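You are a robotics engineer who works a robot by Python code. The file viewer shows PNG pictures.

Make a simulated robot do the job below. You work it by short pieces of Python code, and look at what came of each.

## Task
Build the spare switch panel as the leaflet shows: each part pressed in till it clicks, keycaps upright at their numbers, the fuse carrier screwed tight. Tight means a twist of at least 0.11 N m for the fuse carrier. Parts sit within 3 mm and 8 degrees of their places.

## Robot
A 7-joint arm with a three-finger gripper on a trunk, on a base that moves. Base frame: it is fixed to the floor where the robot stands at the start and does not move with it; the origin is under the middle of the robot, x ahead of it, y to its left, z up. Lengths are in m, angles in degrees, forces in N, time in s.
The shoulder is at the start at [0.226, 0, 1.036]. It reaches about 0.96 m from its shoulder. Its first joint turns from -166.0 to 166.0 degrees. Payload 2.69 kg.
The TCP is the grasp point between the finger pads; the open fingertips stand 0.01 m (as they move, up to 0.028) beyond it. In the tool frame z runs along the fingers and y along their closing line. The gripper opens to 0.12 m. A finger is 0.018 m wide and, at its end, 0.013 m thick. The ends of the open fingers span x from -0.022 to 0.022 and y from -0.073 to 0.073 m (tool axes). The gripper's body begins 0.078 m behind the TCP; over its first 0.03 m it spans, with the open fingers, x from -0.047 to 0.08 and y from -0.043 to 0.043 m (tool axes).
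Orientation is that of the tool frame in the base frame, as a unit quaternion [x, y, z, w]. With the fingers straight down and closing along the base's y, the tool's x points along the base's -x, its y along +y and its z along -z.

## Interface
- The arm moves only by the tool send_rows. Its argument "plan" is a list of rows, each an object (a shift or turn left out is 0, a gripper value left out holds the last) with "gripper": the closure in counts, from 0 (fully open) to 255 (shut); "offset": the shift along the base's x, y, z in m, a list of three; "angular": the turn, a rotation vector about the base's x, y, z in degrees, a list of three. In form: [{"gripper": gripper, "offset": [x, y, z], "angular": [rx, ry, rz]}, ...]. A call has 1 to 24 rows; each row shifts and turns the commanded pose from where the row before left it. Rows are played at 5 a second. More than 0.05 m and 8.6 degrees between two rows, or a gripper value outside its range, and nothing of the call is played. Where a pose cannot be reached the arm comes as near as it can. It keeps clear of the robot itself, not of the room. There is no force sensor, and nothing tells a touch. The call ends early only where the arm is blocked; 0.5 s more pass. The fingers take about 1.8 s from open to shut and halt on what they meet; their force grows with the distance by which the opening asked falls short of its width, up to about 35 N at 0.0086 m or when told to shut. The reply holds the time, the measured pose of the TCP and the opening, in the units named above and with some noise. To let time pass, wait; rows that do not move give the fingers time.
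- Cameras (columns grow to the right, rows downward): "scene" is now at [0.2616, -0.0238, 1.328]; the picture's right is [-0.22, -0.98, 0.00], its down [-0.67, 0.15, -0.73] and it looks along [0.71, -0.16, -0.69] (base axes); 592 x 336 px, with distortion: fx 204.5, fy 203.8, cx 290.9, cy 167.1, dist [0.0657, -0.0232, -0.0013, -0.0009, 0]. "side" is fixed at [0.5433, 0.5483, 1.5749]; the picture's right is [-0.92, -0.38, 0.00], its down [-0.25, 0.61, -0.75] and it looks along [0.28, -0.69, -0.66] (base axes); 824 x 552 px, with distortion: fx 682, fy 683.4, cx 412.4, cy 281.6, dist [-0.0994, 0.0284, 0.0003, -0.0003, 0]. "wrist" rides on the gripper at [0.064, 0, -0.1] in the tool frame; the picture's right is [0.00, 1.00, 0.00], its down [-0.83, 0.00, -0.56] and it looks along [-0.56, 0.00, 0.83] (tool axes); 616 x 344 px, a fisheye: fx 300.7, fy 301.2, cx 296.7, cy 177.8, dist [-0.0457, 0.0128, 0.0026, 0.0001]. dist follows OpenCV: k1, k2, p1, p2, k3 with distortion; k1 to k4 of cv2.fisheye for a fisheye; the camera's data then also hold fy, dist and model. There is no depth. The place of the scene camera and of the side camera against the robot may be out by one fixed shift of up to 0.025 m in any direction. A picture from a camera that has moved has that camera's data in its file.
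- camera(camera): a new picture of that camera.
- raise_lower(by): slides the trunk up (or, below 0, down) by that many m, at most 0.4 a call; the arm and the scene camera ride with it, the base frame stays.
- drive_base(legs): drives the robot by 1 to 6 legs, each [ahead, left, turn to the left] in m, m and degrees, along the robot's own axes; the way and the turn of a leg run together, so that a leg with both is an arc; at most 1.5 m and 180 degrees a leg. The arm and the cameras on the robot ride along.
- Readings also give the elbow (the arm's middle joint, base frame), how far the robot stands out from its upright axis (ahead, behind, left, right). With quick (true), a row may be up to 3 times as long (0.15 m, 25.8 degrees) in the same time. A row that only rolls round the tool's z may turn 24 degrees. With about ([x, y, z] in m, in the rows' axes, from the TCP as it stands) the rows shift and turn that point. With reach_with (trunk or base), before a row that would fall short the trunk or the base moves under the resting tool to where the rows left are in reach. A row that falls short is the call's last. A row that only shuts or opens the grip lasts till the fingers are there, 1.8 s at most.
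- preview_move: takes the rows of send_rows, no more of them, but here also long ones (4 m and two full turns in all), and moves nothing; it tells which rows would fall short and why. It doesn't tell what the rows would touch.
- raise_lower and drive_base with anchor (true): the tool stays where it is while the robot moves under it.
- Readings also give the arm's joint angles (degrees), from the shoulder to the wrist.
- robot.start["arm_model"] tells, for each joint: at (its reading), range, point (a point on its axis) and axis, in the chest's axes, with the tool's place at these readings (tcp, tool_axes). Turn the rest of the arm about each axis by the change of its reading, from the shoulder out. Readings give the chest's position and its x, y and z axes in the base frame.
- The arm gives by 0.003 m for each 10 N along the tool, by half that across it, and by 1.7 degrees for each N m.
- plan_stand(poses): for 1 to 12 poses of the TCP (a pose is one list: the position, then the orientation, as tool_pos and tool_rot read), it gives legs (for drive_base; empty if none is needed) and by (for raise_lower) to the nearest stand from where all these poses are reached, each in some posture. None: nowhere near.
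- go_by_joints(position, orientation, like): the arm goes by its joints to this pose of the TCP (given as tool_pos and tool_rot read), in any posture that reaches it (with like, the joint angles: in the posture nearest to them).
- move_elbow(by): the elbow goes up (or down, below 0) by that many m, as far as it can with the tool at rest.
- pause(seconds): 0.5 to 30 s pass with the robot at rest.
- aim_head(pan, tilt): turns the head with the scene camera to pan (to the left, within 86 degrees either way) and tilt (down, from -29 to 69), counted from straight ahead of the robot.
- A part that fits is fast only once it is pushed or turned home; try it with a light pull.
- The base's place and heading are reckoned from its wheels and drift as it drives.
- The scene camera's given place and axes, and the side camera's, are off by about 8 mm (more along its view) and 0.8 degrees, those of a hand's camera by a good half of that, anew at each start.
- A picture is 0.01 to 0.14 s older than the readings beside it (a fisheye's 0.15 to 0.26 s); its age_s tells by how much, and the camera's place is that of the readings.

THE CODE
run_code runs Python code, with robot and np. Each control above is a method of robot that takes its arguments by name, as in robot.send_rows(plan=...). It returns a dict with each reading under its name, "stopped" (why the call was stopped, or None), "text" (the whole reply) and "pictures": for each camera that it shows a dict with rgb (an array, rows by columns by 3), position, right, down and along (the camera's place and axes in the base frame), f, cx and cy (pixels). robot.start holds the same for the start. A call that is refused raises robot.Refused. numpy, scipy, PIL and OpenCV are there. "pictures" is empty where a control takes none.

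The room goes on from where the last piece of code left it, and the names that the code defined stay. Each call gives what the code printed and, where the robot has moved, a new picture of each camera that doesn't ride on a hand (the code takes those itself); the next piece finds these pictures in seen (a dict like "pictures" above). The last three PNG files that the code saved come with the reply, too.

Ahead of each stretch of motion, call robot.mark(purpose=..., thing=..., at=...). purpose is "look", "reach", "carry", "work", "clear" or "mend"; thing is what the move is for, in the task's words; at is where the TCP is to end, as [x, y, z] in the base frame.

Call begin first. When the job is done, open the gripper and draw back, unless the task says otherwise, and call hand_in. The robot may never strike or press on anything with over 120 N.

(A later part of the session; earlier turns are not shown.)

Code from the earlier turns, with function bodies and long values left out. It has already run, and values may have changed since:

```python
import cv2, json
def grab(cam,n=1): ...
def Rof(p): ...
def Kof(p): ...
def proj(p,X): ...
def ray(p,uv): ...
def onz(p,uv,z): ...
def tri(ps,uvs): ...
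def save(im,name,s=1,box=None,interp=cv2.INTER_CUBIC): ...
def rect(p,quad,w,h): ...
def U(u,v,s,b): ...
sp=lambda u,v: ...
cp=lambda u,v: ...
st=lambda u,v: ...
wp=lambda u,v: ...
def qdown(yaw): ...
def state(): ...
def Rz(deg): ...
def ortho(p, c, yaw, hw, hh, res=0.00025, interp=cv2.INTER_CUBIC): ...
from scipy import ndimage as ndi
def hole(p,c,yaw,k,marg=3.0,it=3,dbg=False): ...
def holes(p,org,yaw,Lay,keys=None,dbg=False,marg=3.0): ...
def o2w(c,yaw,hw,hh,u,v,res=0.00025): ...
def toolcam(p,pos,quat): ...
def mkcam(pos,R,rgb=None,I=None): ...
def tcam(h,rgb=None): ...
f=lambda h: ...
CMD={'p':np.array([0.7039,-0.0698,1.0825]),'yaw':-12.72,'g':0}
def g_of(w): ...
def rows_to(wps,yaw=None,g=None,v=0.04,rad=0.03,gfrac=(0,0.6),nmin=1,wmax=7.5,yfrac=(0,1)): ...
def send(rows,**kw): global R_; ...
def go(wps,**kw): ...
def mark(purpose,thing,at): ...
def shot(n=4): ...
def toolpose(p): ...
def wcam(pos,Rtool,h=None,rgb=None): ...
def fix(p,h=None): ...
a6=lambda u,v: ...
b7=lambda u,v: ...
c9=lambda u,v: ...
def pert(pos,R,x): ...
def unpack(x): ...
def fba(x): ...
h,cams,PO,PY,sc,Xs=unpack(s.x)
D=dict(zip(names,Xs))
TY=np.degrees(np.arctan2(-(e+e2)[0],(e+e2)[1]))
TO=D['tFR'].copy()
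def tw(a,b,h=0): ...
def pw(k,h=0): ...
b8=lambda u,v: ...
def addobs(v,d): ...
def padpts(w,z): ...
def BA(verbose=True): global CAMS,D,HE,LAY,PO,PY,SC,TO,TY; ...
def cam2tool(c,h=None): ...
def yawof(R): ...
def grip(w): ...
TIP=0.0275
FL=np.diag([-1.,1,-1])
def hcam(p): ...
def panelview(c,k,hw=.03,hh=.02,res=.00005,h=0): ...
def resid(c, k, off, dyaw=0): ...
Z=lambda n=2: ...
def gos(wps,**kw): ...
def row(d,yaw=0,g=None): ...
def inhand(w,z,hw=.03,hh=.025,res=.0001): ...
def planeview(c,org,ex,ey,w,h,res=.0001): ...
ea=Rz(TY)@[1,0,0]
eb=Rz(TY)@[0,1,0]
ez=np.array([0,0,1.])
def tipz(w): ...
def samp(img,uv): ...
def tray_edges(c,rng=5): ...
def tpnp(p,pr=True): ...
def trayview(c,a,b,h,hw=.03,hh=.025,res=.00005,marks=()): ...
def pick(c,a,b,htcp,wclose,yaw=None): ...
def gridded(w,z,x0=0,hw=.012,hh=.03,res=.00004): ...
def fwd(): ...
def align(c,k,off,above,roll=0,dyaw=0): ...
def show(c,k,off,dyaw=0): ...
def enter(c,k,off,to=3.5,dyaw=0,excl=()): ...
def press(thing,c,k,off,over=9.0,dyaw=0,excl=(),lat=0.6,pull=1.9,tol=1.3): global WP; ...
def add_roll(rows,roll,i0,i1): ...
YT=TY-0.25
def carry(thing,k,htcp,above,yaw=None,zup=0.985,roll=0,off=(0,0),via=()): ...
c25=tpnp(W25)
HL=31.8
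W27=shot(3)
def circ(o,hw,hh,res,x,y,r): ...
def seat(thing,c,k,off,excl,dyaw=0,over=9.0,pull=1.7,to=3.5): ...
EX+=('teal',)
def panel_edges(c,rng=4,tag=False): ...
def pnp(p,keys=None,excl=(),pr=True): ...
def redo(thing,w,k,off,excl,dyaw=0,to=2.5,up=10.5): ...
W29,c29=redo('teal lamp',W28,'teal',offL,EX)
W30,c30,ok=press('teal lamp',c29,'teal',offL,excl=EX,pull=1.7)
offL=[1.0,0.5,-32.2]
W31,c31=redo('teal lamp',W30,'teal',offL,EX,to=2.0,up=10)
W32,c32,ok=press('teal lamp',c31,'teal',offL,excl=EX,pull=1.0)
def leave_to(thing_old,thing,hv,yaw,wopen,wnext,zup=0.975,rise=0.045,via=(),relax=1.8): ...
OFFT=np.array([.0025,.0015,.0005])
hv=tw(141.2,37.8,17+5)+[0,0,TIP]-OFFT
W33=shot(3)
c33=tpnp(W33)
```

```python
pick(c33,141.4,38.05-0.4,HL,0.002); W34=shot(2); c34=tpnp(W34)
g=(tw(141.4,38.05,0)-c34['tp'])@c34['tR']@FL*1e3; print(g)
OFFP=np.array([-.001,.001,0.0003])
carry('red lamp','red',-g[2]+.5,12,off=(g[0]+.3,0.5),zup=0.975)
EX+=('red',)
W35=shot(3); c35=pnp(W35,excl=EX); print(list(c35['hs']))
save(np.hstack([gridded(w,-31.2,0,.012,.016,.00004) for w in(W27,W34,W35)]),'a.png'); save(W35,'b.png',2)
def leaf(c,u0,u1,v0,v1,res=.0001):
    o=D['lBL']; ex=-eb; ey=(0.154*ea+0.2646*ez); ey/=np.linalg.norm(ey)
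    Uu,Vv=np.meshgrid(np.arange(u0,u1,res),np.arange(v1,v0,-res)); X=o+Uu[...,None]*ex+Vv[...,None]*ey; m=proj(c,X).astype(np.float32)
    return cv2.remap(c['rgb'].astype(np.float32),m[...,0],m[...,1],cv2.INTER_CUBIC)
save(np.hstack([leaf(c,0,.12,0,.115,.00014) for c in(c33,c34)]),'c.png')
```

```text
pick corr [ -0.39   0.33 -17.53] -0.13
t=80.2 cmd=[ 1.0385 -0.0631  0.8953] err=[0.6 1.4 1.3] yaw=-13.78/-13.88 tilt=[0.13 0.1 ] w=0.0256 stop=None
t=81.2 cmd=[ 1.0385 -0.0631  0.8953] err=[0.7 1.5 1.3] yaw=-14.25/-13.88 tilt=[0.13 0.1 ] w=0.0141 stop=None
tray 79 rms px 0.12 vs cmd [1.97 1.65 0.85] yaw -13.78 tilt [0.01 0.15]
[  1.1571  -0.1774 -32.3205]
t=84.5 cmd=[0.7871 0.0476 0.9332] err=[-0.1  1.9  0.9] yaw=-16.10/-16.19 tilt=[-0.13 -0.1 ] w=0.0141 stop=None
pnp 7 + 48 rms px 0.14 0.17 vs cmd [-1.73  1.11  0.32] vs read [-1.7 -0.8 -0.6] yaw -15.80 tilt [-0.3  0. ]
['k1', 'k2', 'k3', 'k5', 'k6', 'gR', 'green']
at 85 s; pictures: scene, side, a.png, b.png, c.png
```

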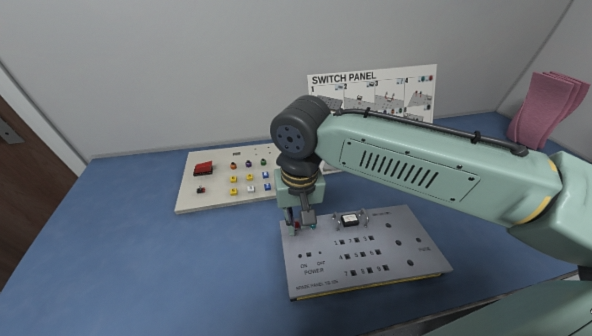

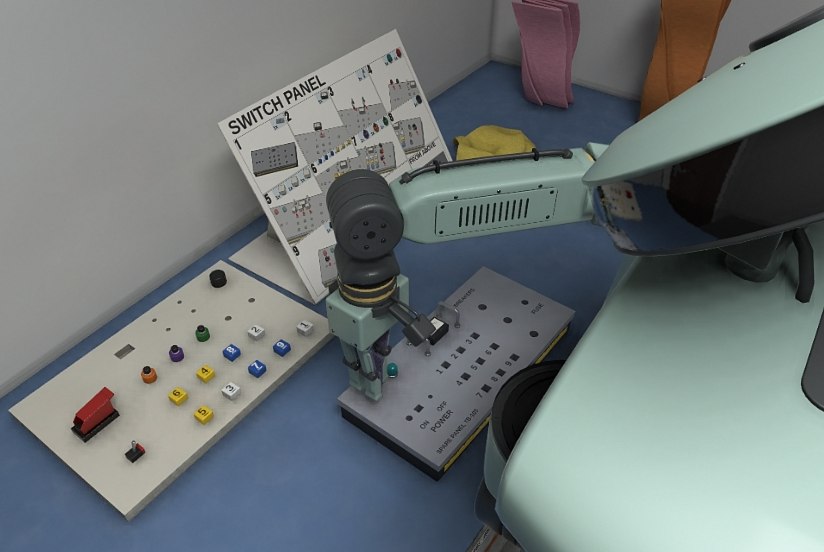

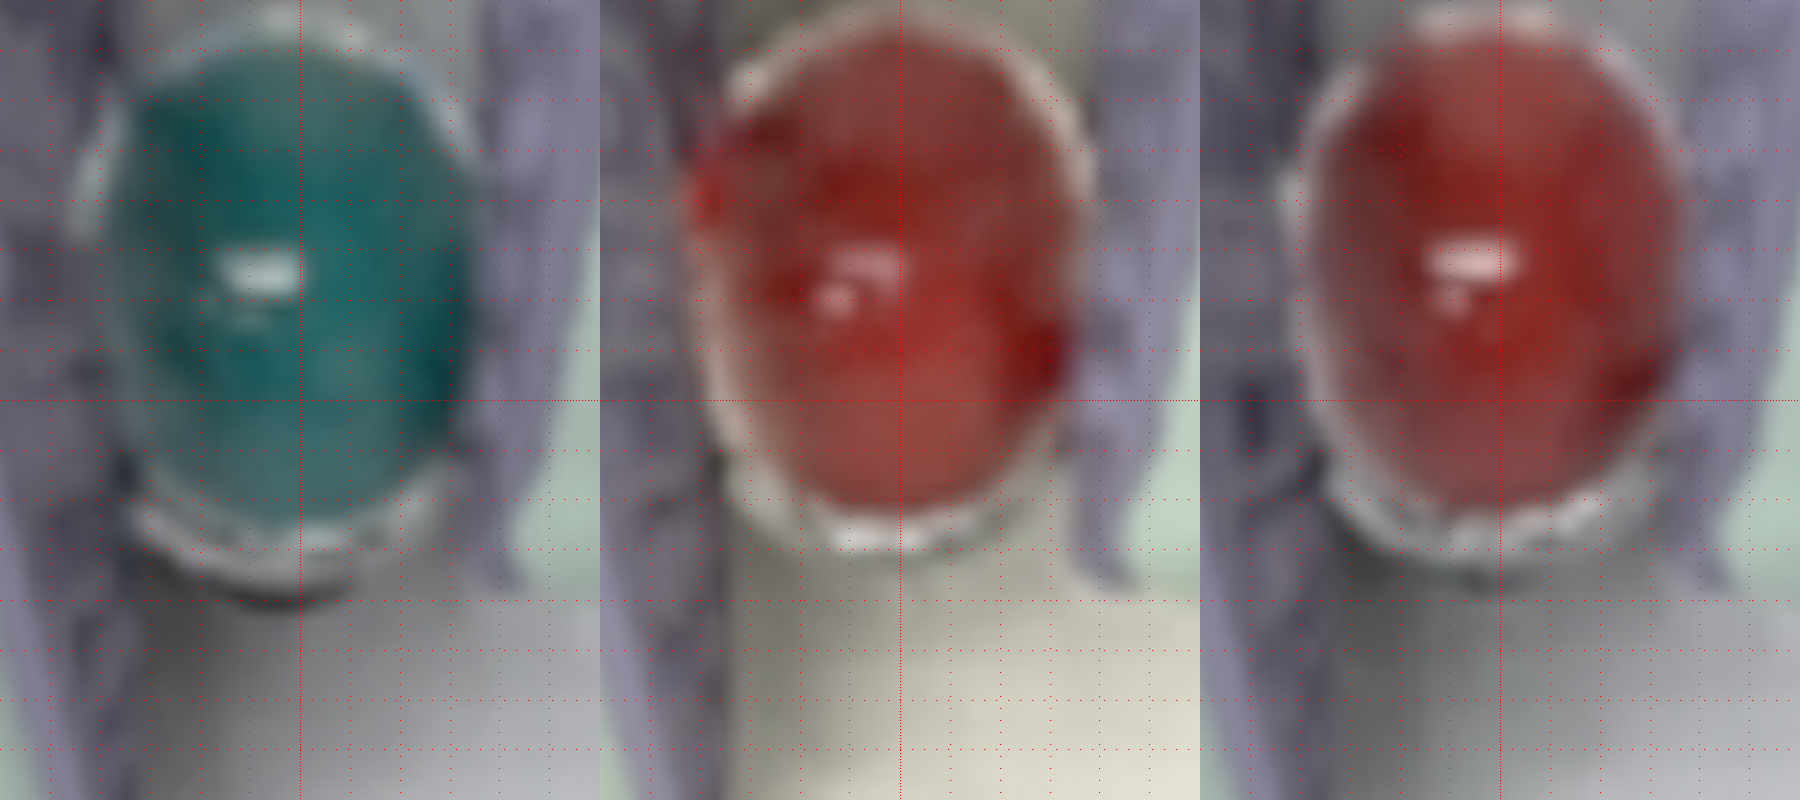

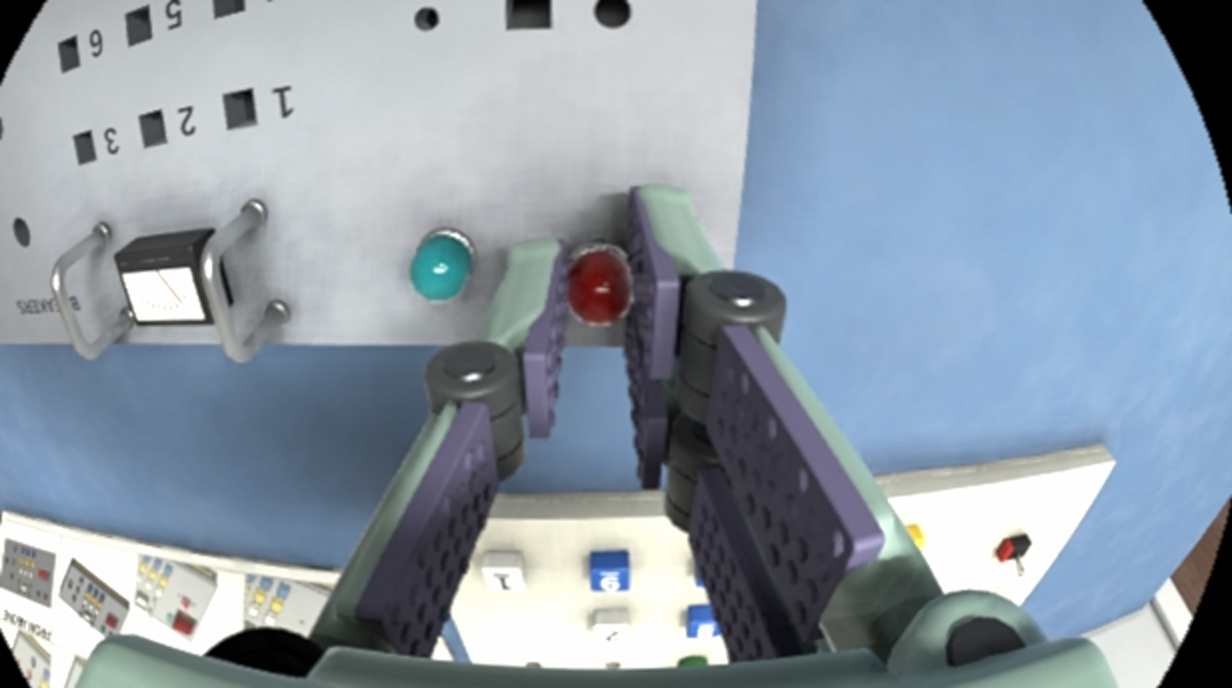

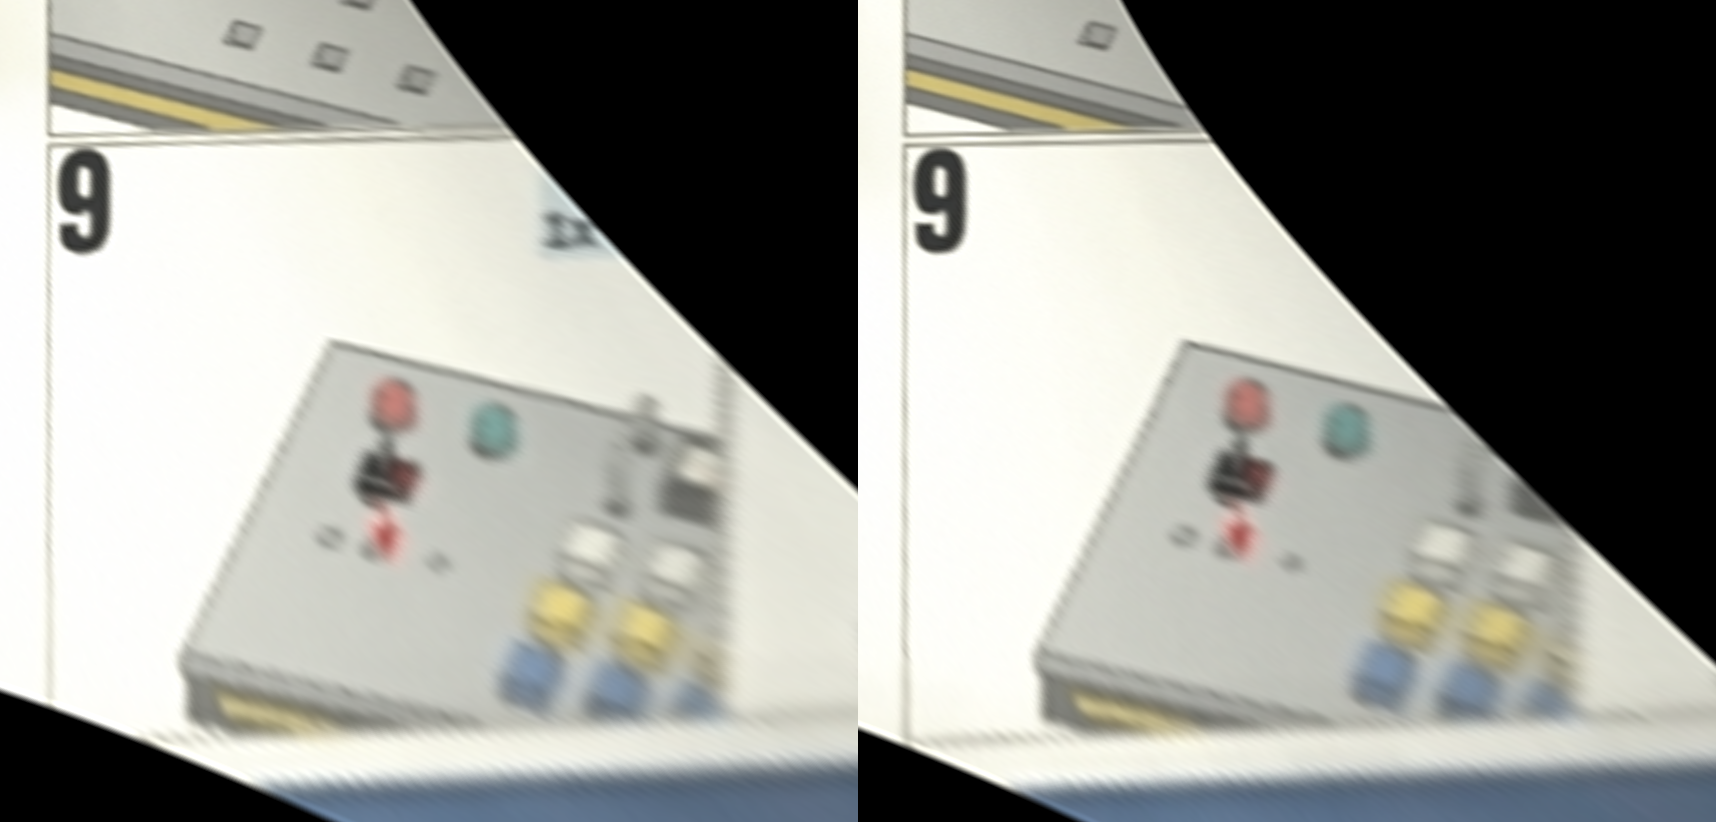

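```python
def lampover(c,base,s=12,r=26,hc=10.5):
    uv=proj(c,base+[0,0,.006]); b=(int(uv[0]-r),int(uv[1]-r),int(uv[0]+r),int(uv[1]+r))
    im=cv2.resize(c['rgb'][b[1]:b[3],b[0]:b[2]].astype(np.float32),None,fx=s,fy=s,interpolation=cv2.INTER_CUBIC)
    t=np.linspace(0,2*np.pi,90); P_=[base+np.c_[np.cos(t),np.sin(t),0*t]*.0081]
    C=base+[0,0,hc/1e3]; v=C-c['position']; v/=np.linalg.norm(v); e1=np.cross(v,[0,0,1]); e1/=np.linalg.norm(e1); e2=np.cross(v,e1)
    P_.append(C+.0072*(np.outer(np.cos(t),e1)+np.outer(np.sin(t),e2)))
    for X in P_:
        for q in (proj(c,X)-b[:2]+.5)*s-.5: cv2.circle(im,(int(q[0]),int(q[1])),1,(255,255,0),-1)
    return im
save(np.hstack([lampover(c35,pw('teal')),lampover(c25,tw(141.4,38.05)),lampover(c25,tw(141.35,85.9))]),'a.png')
```

```text
at 85 s; pictures: a.png
```

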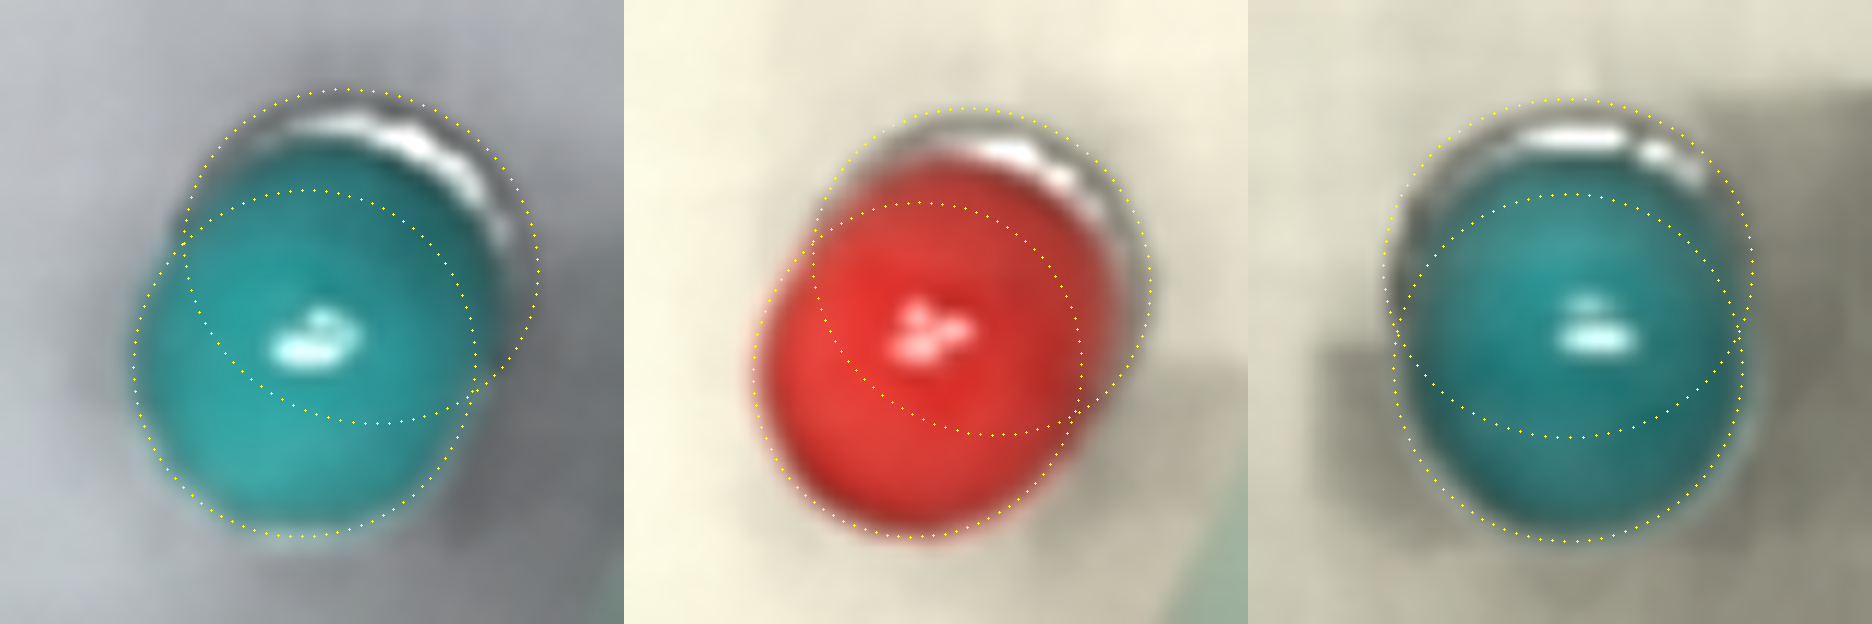

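```python
def enter(c,k,off,to=3.0,dyaw=0,excl=(),rim=8.5):
    d,dy=resid(c,k,off,dyaw); h=-d[2]*1e3; hs=[h,max(min(h-0.4,rim+2.0),h-2.5)]
    while hs[-1]>rim-0.8: hs.append(hs[-1]-1.3)
    n=int(np.ceil((hs[-1]-to)/2.4)); hs+=list(np.linspace(hs[-1],to,n+1)[1:]); dz=np.diff(hs)/1e3
    send([row([d[0],d[1],dz[0]],dy)]+[row([0,0,z]) for z in dz[1:]]+Z())
    w=shot(2); c=pnp(w,excl=excl); d=show(c,k,off,dyaw); return w,c,d[2]>-(to+2.2)
def push(thing,c,k,off,over,dyaw=0,excl=(),lat=0.6):
    d,dy=resid(c,k,off,dyaw); mark('work',thing,c['tp']+d); dz=(c['tp'][2]+d[2]-over/1e3)-CMD['p'][2]
    send([row([d[0]*lat,d[1]*lat,dz*.2]),row([0,0,dz*.3]),row([0,0,dz*.3]),row([0,0,dz*.2])]+Z())
    w=shot(2); c=pnp(w,excl=excl); return w,c,show(c,k,off,dyaw)
def pull(c,k,off,by=1.0,dyaw=0,excl=()):
    d0=resid(c,k,off,dyaw)[0]@Rz(PY)*1e3; up=c['tp'][2]-CMD['p'][2]+by/1e3
    send([row([0,0,(up-.0015)*.6]),row([0,0,(up-.0015)*.4]),row([0,0,.0015])]+Z())
    w=shot(2); c=pnp(w,excl=excl); d1=resid(c,k,off,dyaw)[0]@Rz(PY)*1e3; ok=np.linalg.norm(d0-d1)<0.15; print('  moved in pull',np.round(d0-d1,2),'HOLDS' if ok else 'LOOSE?')
    return w,c,ok
offL=[1.6,0.3,-32.9]; show(c35,'red',offL)
w,c,ok=enter(c35,'red',offL,excl=EX)
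if ok:
    w,c,d1=push('red lamp',c,'red',offL,5.0,excl=EX)
    send([row([0,0,-.0035]),row([0,0,-.0035])]+Z()); w=shot(2); c=pnp(w,excl=EX); d2=show(c,'red',offL)
    w,c,ok=pull(c,'red',offL,1.0,excl=EX)
save(np.hstack([gridded(x,-31.2,0,.012,.016,.00004) for x in(W35,w)]),'a.png')
```

```text
to go (fwd,left,up) mm [  0.76   0.34 -11.94] yaw -0.40
t=86.2 cmd=[0.7879 0.0477 0.9242] err=[-0.8  1.2  1.4] yaw=-16.44/-16.59 tilt=[-0.13 -0.1 ] w=0.0141 stop=None
pnp 6 + 43 rms px 0.11 0.14 vs cmd [-1.61  1.44  0.81] vs read [-0.8  0.3 -0.6] yaw -16.29 tilt [-0.38  0.01]
  to go (fwd,left,up) mm [ 0.02 -0.33 -3.48] yaw 0.10
t=87.5 cmd=[0.7878 0.0475 0.9166] err=[-0.6  1.3  6.1] yaw=-16.55/-16.59 tilt=[-0.02 -0.11] w=0.0141 stop=None
pnp 6 + 42 rms px 0.21 0.25 vs cmd [-2.19  1.59  5.75] vs read [-1.5  0.3 -0.4] yaw -16.35 tilt [-0.3   0.02]
  to go (fwd,left,up) mm [ 0.56 -0.14 -0.75] yaw 0.16
t=88.4 cmd=[0.7878 0.0475 0.9096] err=[-0.1  0.4 13.7] yaw=-16.44/-16.59 tilt=[ 0.19 -0.26] w=0.0139 stop=None
pnp 6 + 42 rms px 0.07 0.14 vs cmd [-1.5   1.08 11.68] vs read [-1.4  0.7 -2.1] yaw -16.29 tilt [ 0.06 -0.15]
  to go (fwd,left,up) mm [-0.47  0.2   0.31] yaw 0.10
t=89.5 cmd=[0.7878 0.0475 0.9222] err=[-0.   0.4  1.1] yaw=-16.55/-16.59 tilt=[ 0.06 -0.36] w=0.0139 stop=None
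pnp 6 + 42 rms px 0.10 0.14 vs cmd [-1.37  1.11 -0.92] vs read [-1.3  0.7 -2. ] yaw -16.29 tilt [-0.21 -0.19]
  moved in pull [-0.03  0.    0.07] HOLDS
at 90 s; pictures: scene, side, a.png
```

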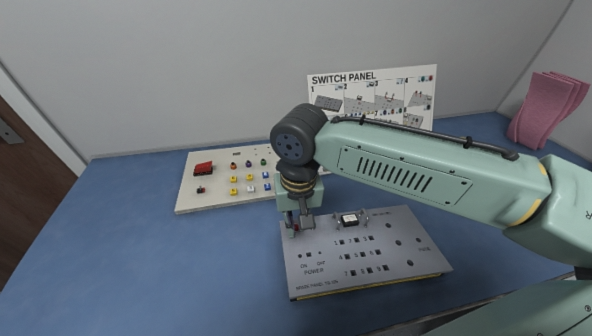

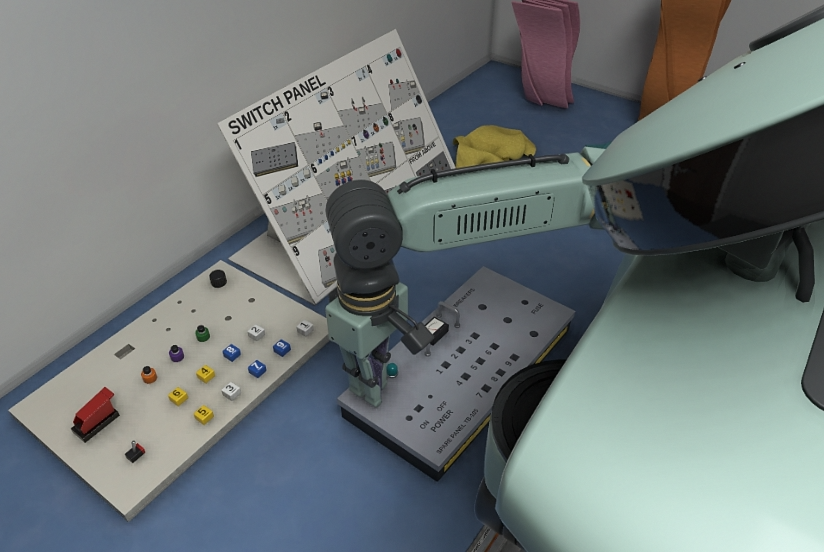

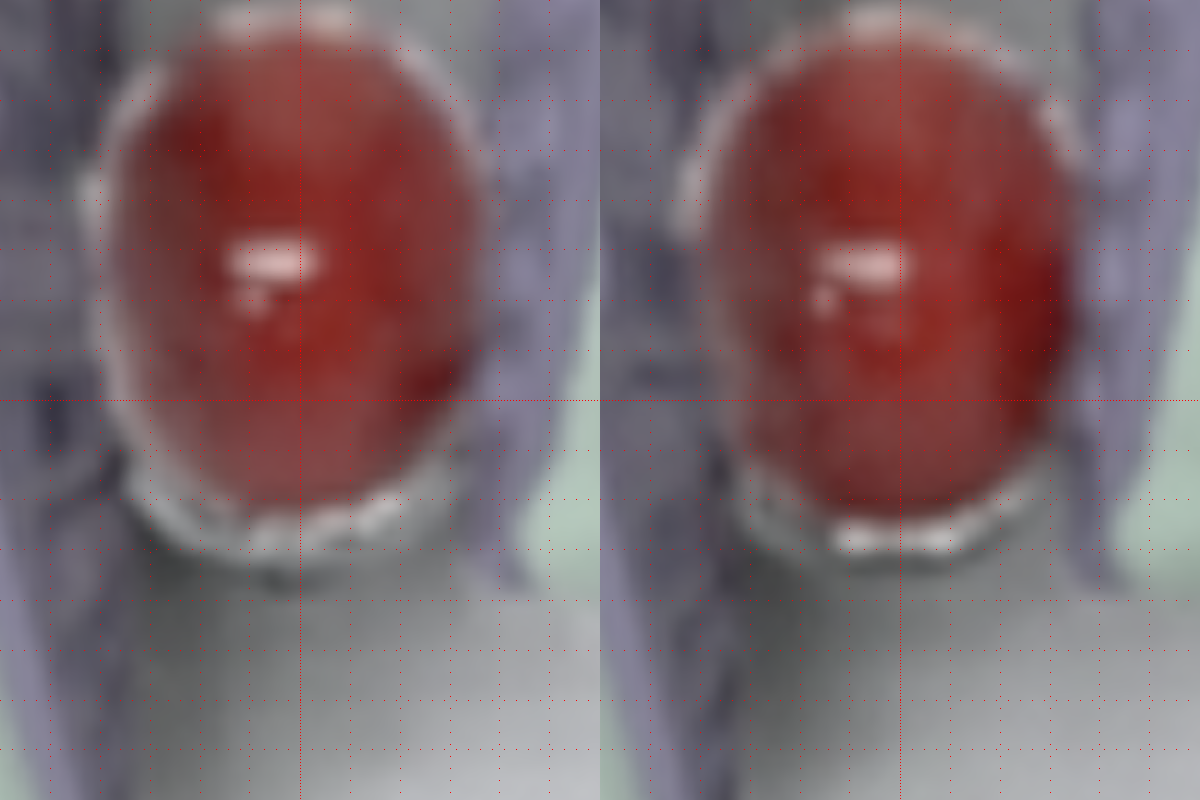

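```python
W36,c36=w,c
c32=pnp(W32,excl=EX)
save(np.vstack([np.hstack([lampover(c36,pw('red')),lampover(c32,pw('teal'))]),np.hstack([lampover(c36,pw('teal')),lampover(c35,pw('teal'))])]),'a.png',1.2)
```

```text
pnp 6 + 55 rms px 0.11 0.11 vs cmd [-0.59  1.24 -0.97] vs read [-2.5 -0.5 -1.6] yaw -16.24 tilt [-0.15 -0.07]
at 90 s; pictures: a.png
```

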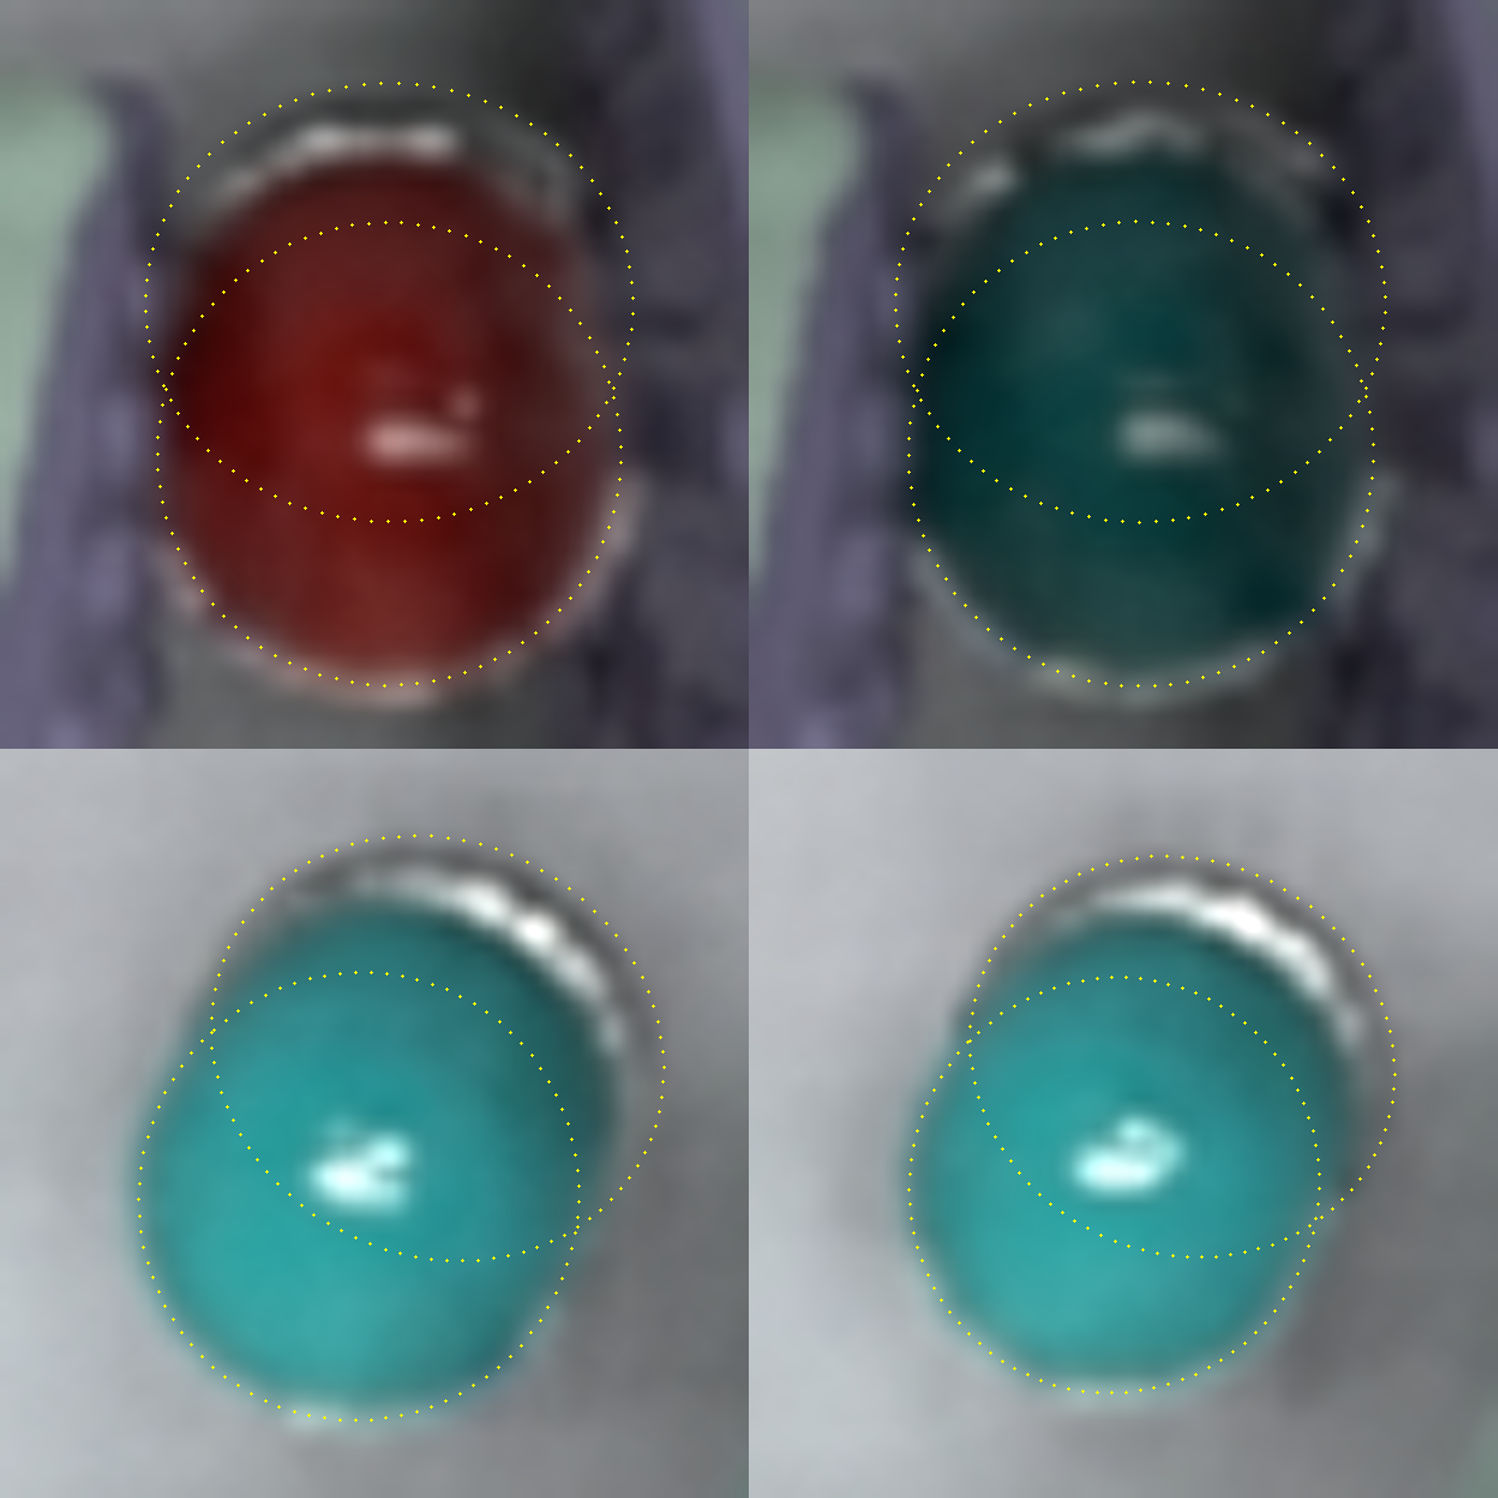

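```python
KT={1:(30.2,38.2),9:(30.2,86.2),7:(30.3,134.4),3:(30.3,182.6),5:(30.4,230.7),2:(80.6,86.2),8:(80.6,134.4),4:(80.7,182.6),6:(80.8,230.7)}
OFFT=np.array([.0015,.0015,.0005])
hv=tw(*KT[3],11.2+6)+[0,0,TIP]-OFFT
leave_to('red lamp','keycap 3',hv,YT,0.026,0.031,zup=0.962)
W37=shot(3); c37=tpnp(W37)
def boxm(o,hw,hh,res,x,y,ha,hb,col=(255,0,0)):
    cv2.rectangle(o,(int((hw-(y+hb)/1e3)/res),int((hh-(x+ha)/1e3)/res)),(int((hw-(y-hb)/1e3)/res),int((hh-(x-ha)/1e3)/res)),col,1); return o
def keyview(c,n,h,res=.00006): return boxm(trayview(c,*KT[n],h,.018,.02,res),.018,.02,res,0,0,9.5,9.5)
save(np.vstack([np.hstack([keyview(c37,n,h) for n in(3,7,4)]) for h in(11.2,0.5)]),'a.png'); save(W37,'b.png',2)
```

```text
t=91.2 cmd=[0.7878 0.0475 0.9304] err=[0.3 1.4 1. ] yaw=-16.55/-16.59 tilt=[0.26 0.19] w=0.0255 stop=None
t=93.5 cmd=[0.9655 0.1031 0.908 ] err=[0.1 0.5 0.2] yaw=-13.78/-13.65 tilt=[0. 0.] w=0.0303 stop=None
tray 101 rms px 0.08 vs cmd [0.85 2.42 1.  ] yaw -13.39 tilt [-0.28 -0.08]
at 94 s; pictures: scene, side, a.png, b.png
```

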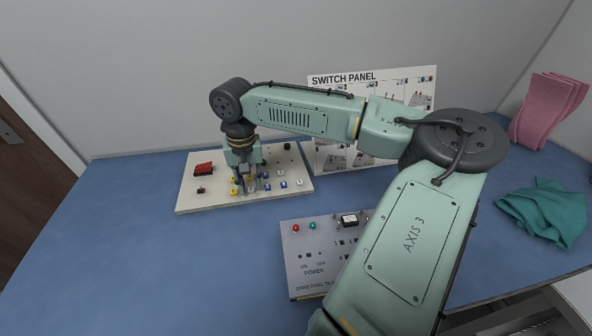

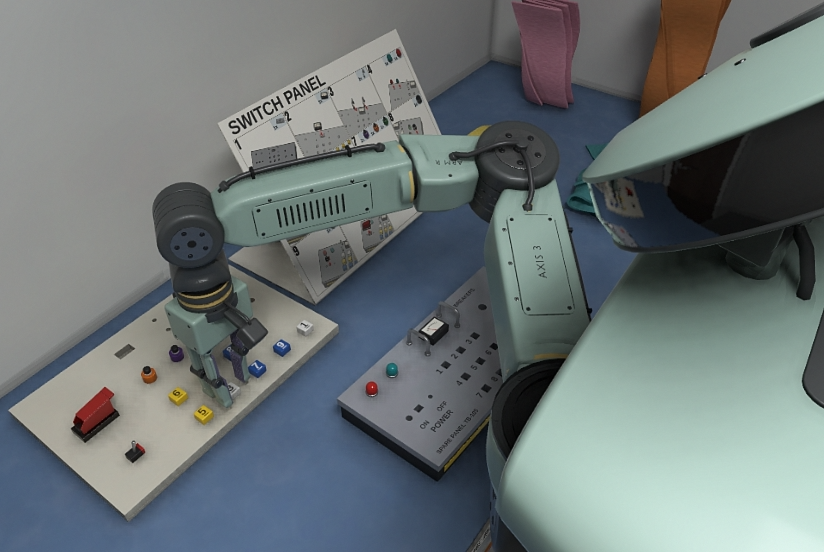

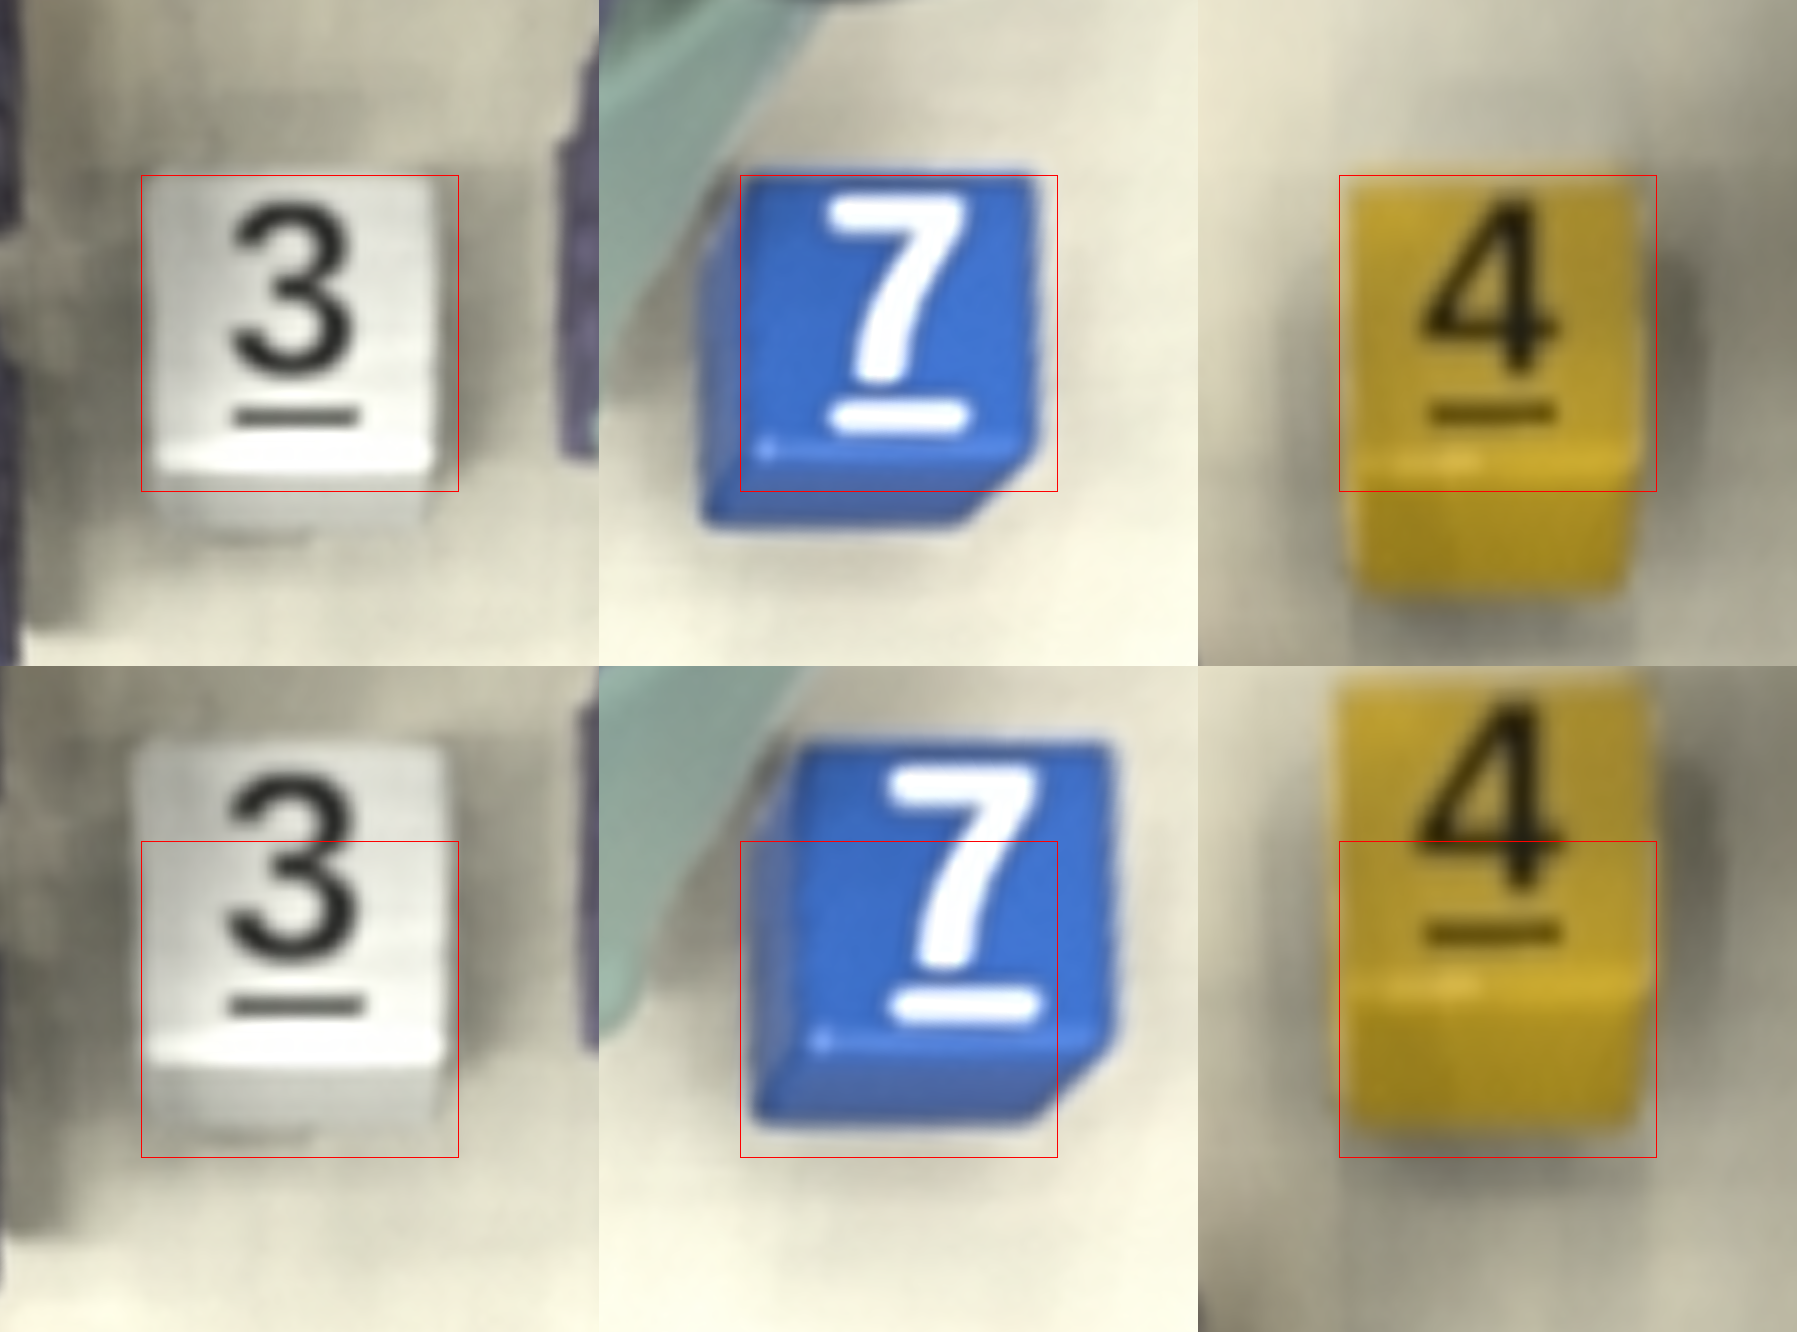

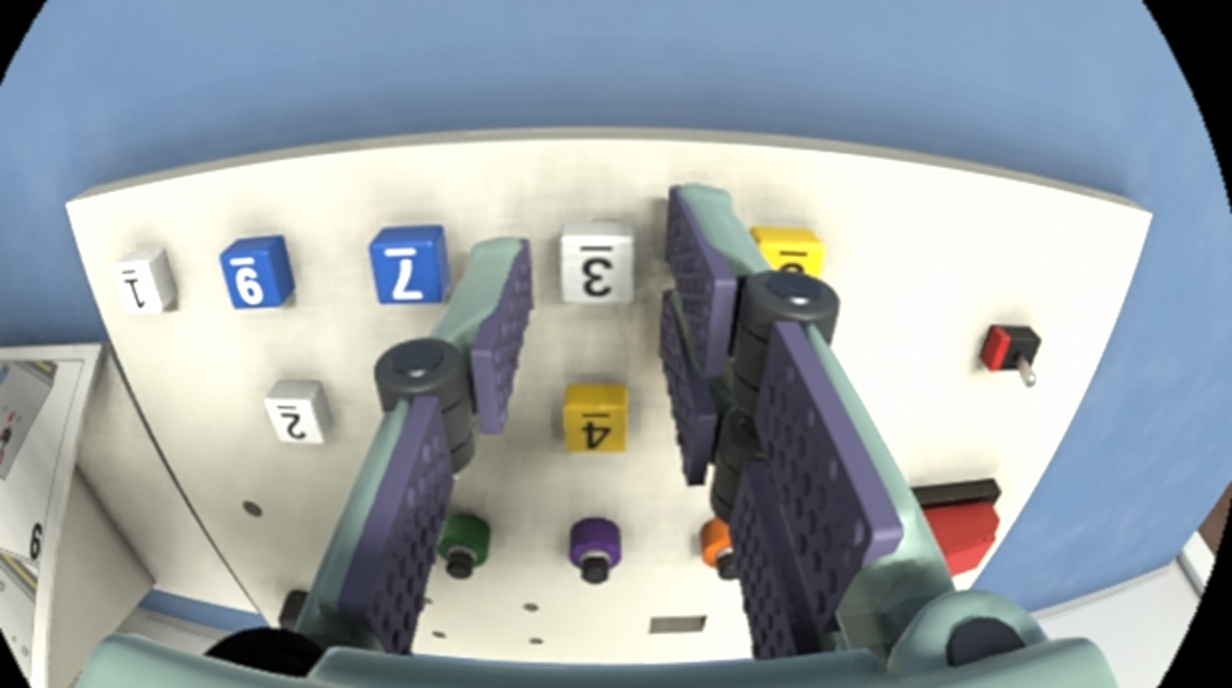

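```python
def keyloc(w,ztop,guess=(0,0),white=False):
    res=.0001; o,X=ortho(hcam(w),[(guess[0]-5.76)/1e3,guess[1]/1e3,ztop/1e3],0,.0072,.0045,res); g=o[...,0]+o[...,1]
    hp=g-ndi.grey_opening(g,size=(31,1)) if white else ndi.grey_closing(g,size=(31,1))-g
    sc=ndi.uniform_filter(hp,(11,72),mode='constant')-0.5*ndi.uniform_filter(hp,(11,110),mode='constant')
    i,j=np.unravel_index(np.argmax(sc),sc.shape); i0,i1=max(i-13,0),i+14
    sub=hp[i0:i1]; ww=np.clip(sub/np.percentile(sub[:,max(j-25,0):j+25].max(0),50)-.35,0,.5); lab,n=ndi.label(ww>0); ww=ww*(lab==lab[i-i0,j])
    P_=(X[i0:i1]*ww[...,None]).sum((0,1))/ww.sum()*1e3; L=(ww.max(0)>.15).sum()*.1
    col=ww.sum(0)>0.3*ww.sum(0).max(); yc=(X[i0:i1,:,0]*ww).sum(0)[col]/ww.sum(0)[col]; ang=-np.degrees(np.polyfit(X[0,col,1][8:-8],yc[8:-8],1)[0])
    print('  key at',np.round([P_[0]+5.76,P_[1]],2),'bar %.1f mm, angle %.1f'%(L,ang)); assert 6<L<9.6
    return np.array([P_[0]+5.76,P_[1]])
HK=31.7; KTOP=11.2
def pickkey(n,w,c):
    h=(c['tp'][2]-TO[2])*1e3; gs=((tw(*KT[n],KTOP)-c['tp'])@c['tR']@FL*1e3)
    xy=keyloc(w,gs[2],gs[:2],n>6); P_=(c['tp']+c['tR']@FL@np.r_[xy,gs[2]]/1e3-TO)@Rz(TY)*1e3; print('  in tray',P_)
    pick(c,P_[0],P_[1]+0.15,HK,0.006); w2=shot(2); c2=tpnp(w2); hz=(c2['tp'][2]-TO[2])*1e3
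    xy=keyloc(w2,KTOP-hz,(0,0),n>6); return w2,np.r_[xy,-hz]
W38,offK=pickkey(3,W37,c37); print(offK)
carry('keycap 3','k3',-offK[2],12,off=offK[:2],zup=0.975)
W39=shot(3); c39=pnp(W39,excl=EX+('k3',)); print(list(c39['hs'])); offK[:2]=keyloc(W39,KTOP+offK[2],offK[:2]); show(c39,'k3',offK)
save(np.hstack([gridded(x,KTOP+offK[2],0,.014,.016,.00004) for x in(W38,W39)]),'a.png'); save(W39,'b.png',2)
```

```text
key at [ 1.69 -0.44] bar 7.4 mm, angle 0.0
  in tray [ 30.9976 182.8213  11.1964]
pick corr [  1.54  -0.37 -13.5 ] -0.01
t=94.4 cmd=[0.9669 0.1024 0.8945] err=[0.9 0.5 1. ] yaw=-13.78/-13.66 tilt=[-0.13 -0.1 ] w=0.0303 stop=None
t=95.4 cmd=[0.9669 0.1024 0.8945] err=[1.  0.6 1. ] yaw=-13.78/-13.66 tilt=[-0.11  0.01] w=0.0179 stop=None
tray 61 rms px 0.09 vs cmd [1.52 1.61 0.4 ] yaw -13.66 tilt [-0.18  0.04]
  key at [-0.14 -0.33] bar 7.4 mm, angle 0.0
[ -0.1435  -0.3274 -31.1021]
t=99.1 cmd=[ 0.6985 -0.0972  0.9315] err=[-0.5 -0.7  1. ] yaw=-16.33/-16.19 tilt=[ 0.11 -0.02] w=0.0179 stop=None
pnp 9 + 99 rms px 0.17 0.13 vs cmd [-1.11 -0.61 -1.02] vs read [-0.6  0.1 -2.1] yaw -16.08 tilt [-0.2   0.03]
['k1', 'k4', 'k5', 'k6', 'gL', 'tog', 'gR', 'orange', 'fuse']
  key at [-0.12 -0.28] bar 7.3 mm, angle 0.2
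  to go (fwd,left,up) mm [ -0.25   1.55 -10.68] yaw -0.11
at 99 s; pictures: scene, side, a.png, b.png
```

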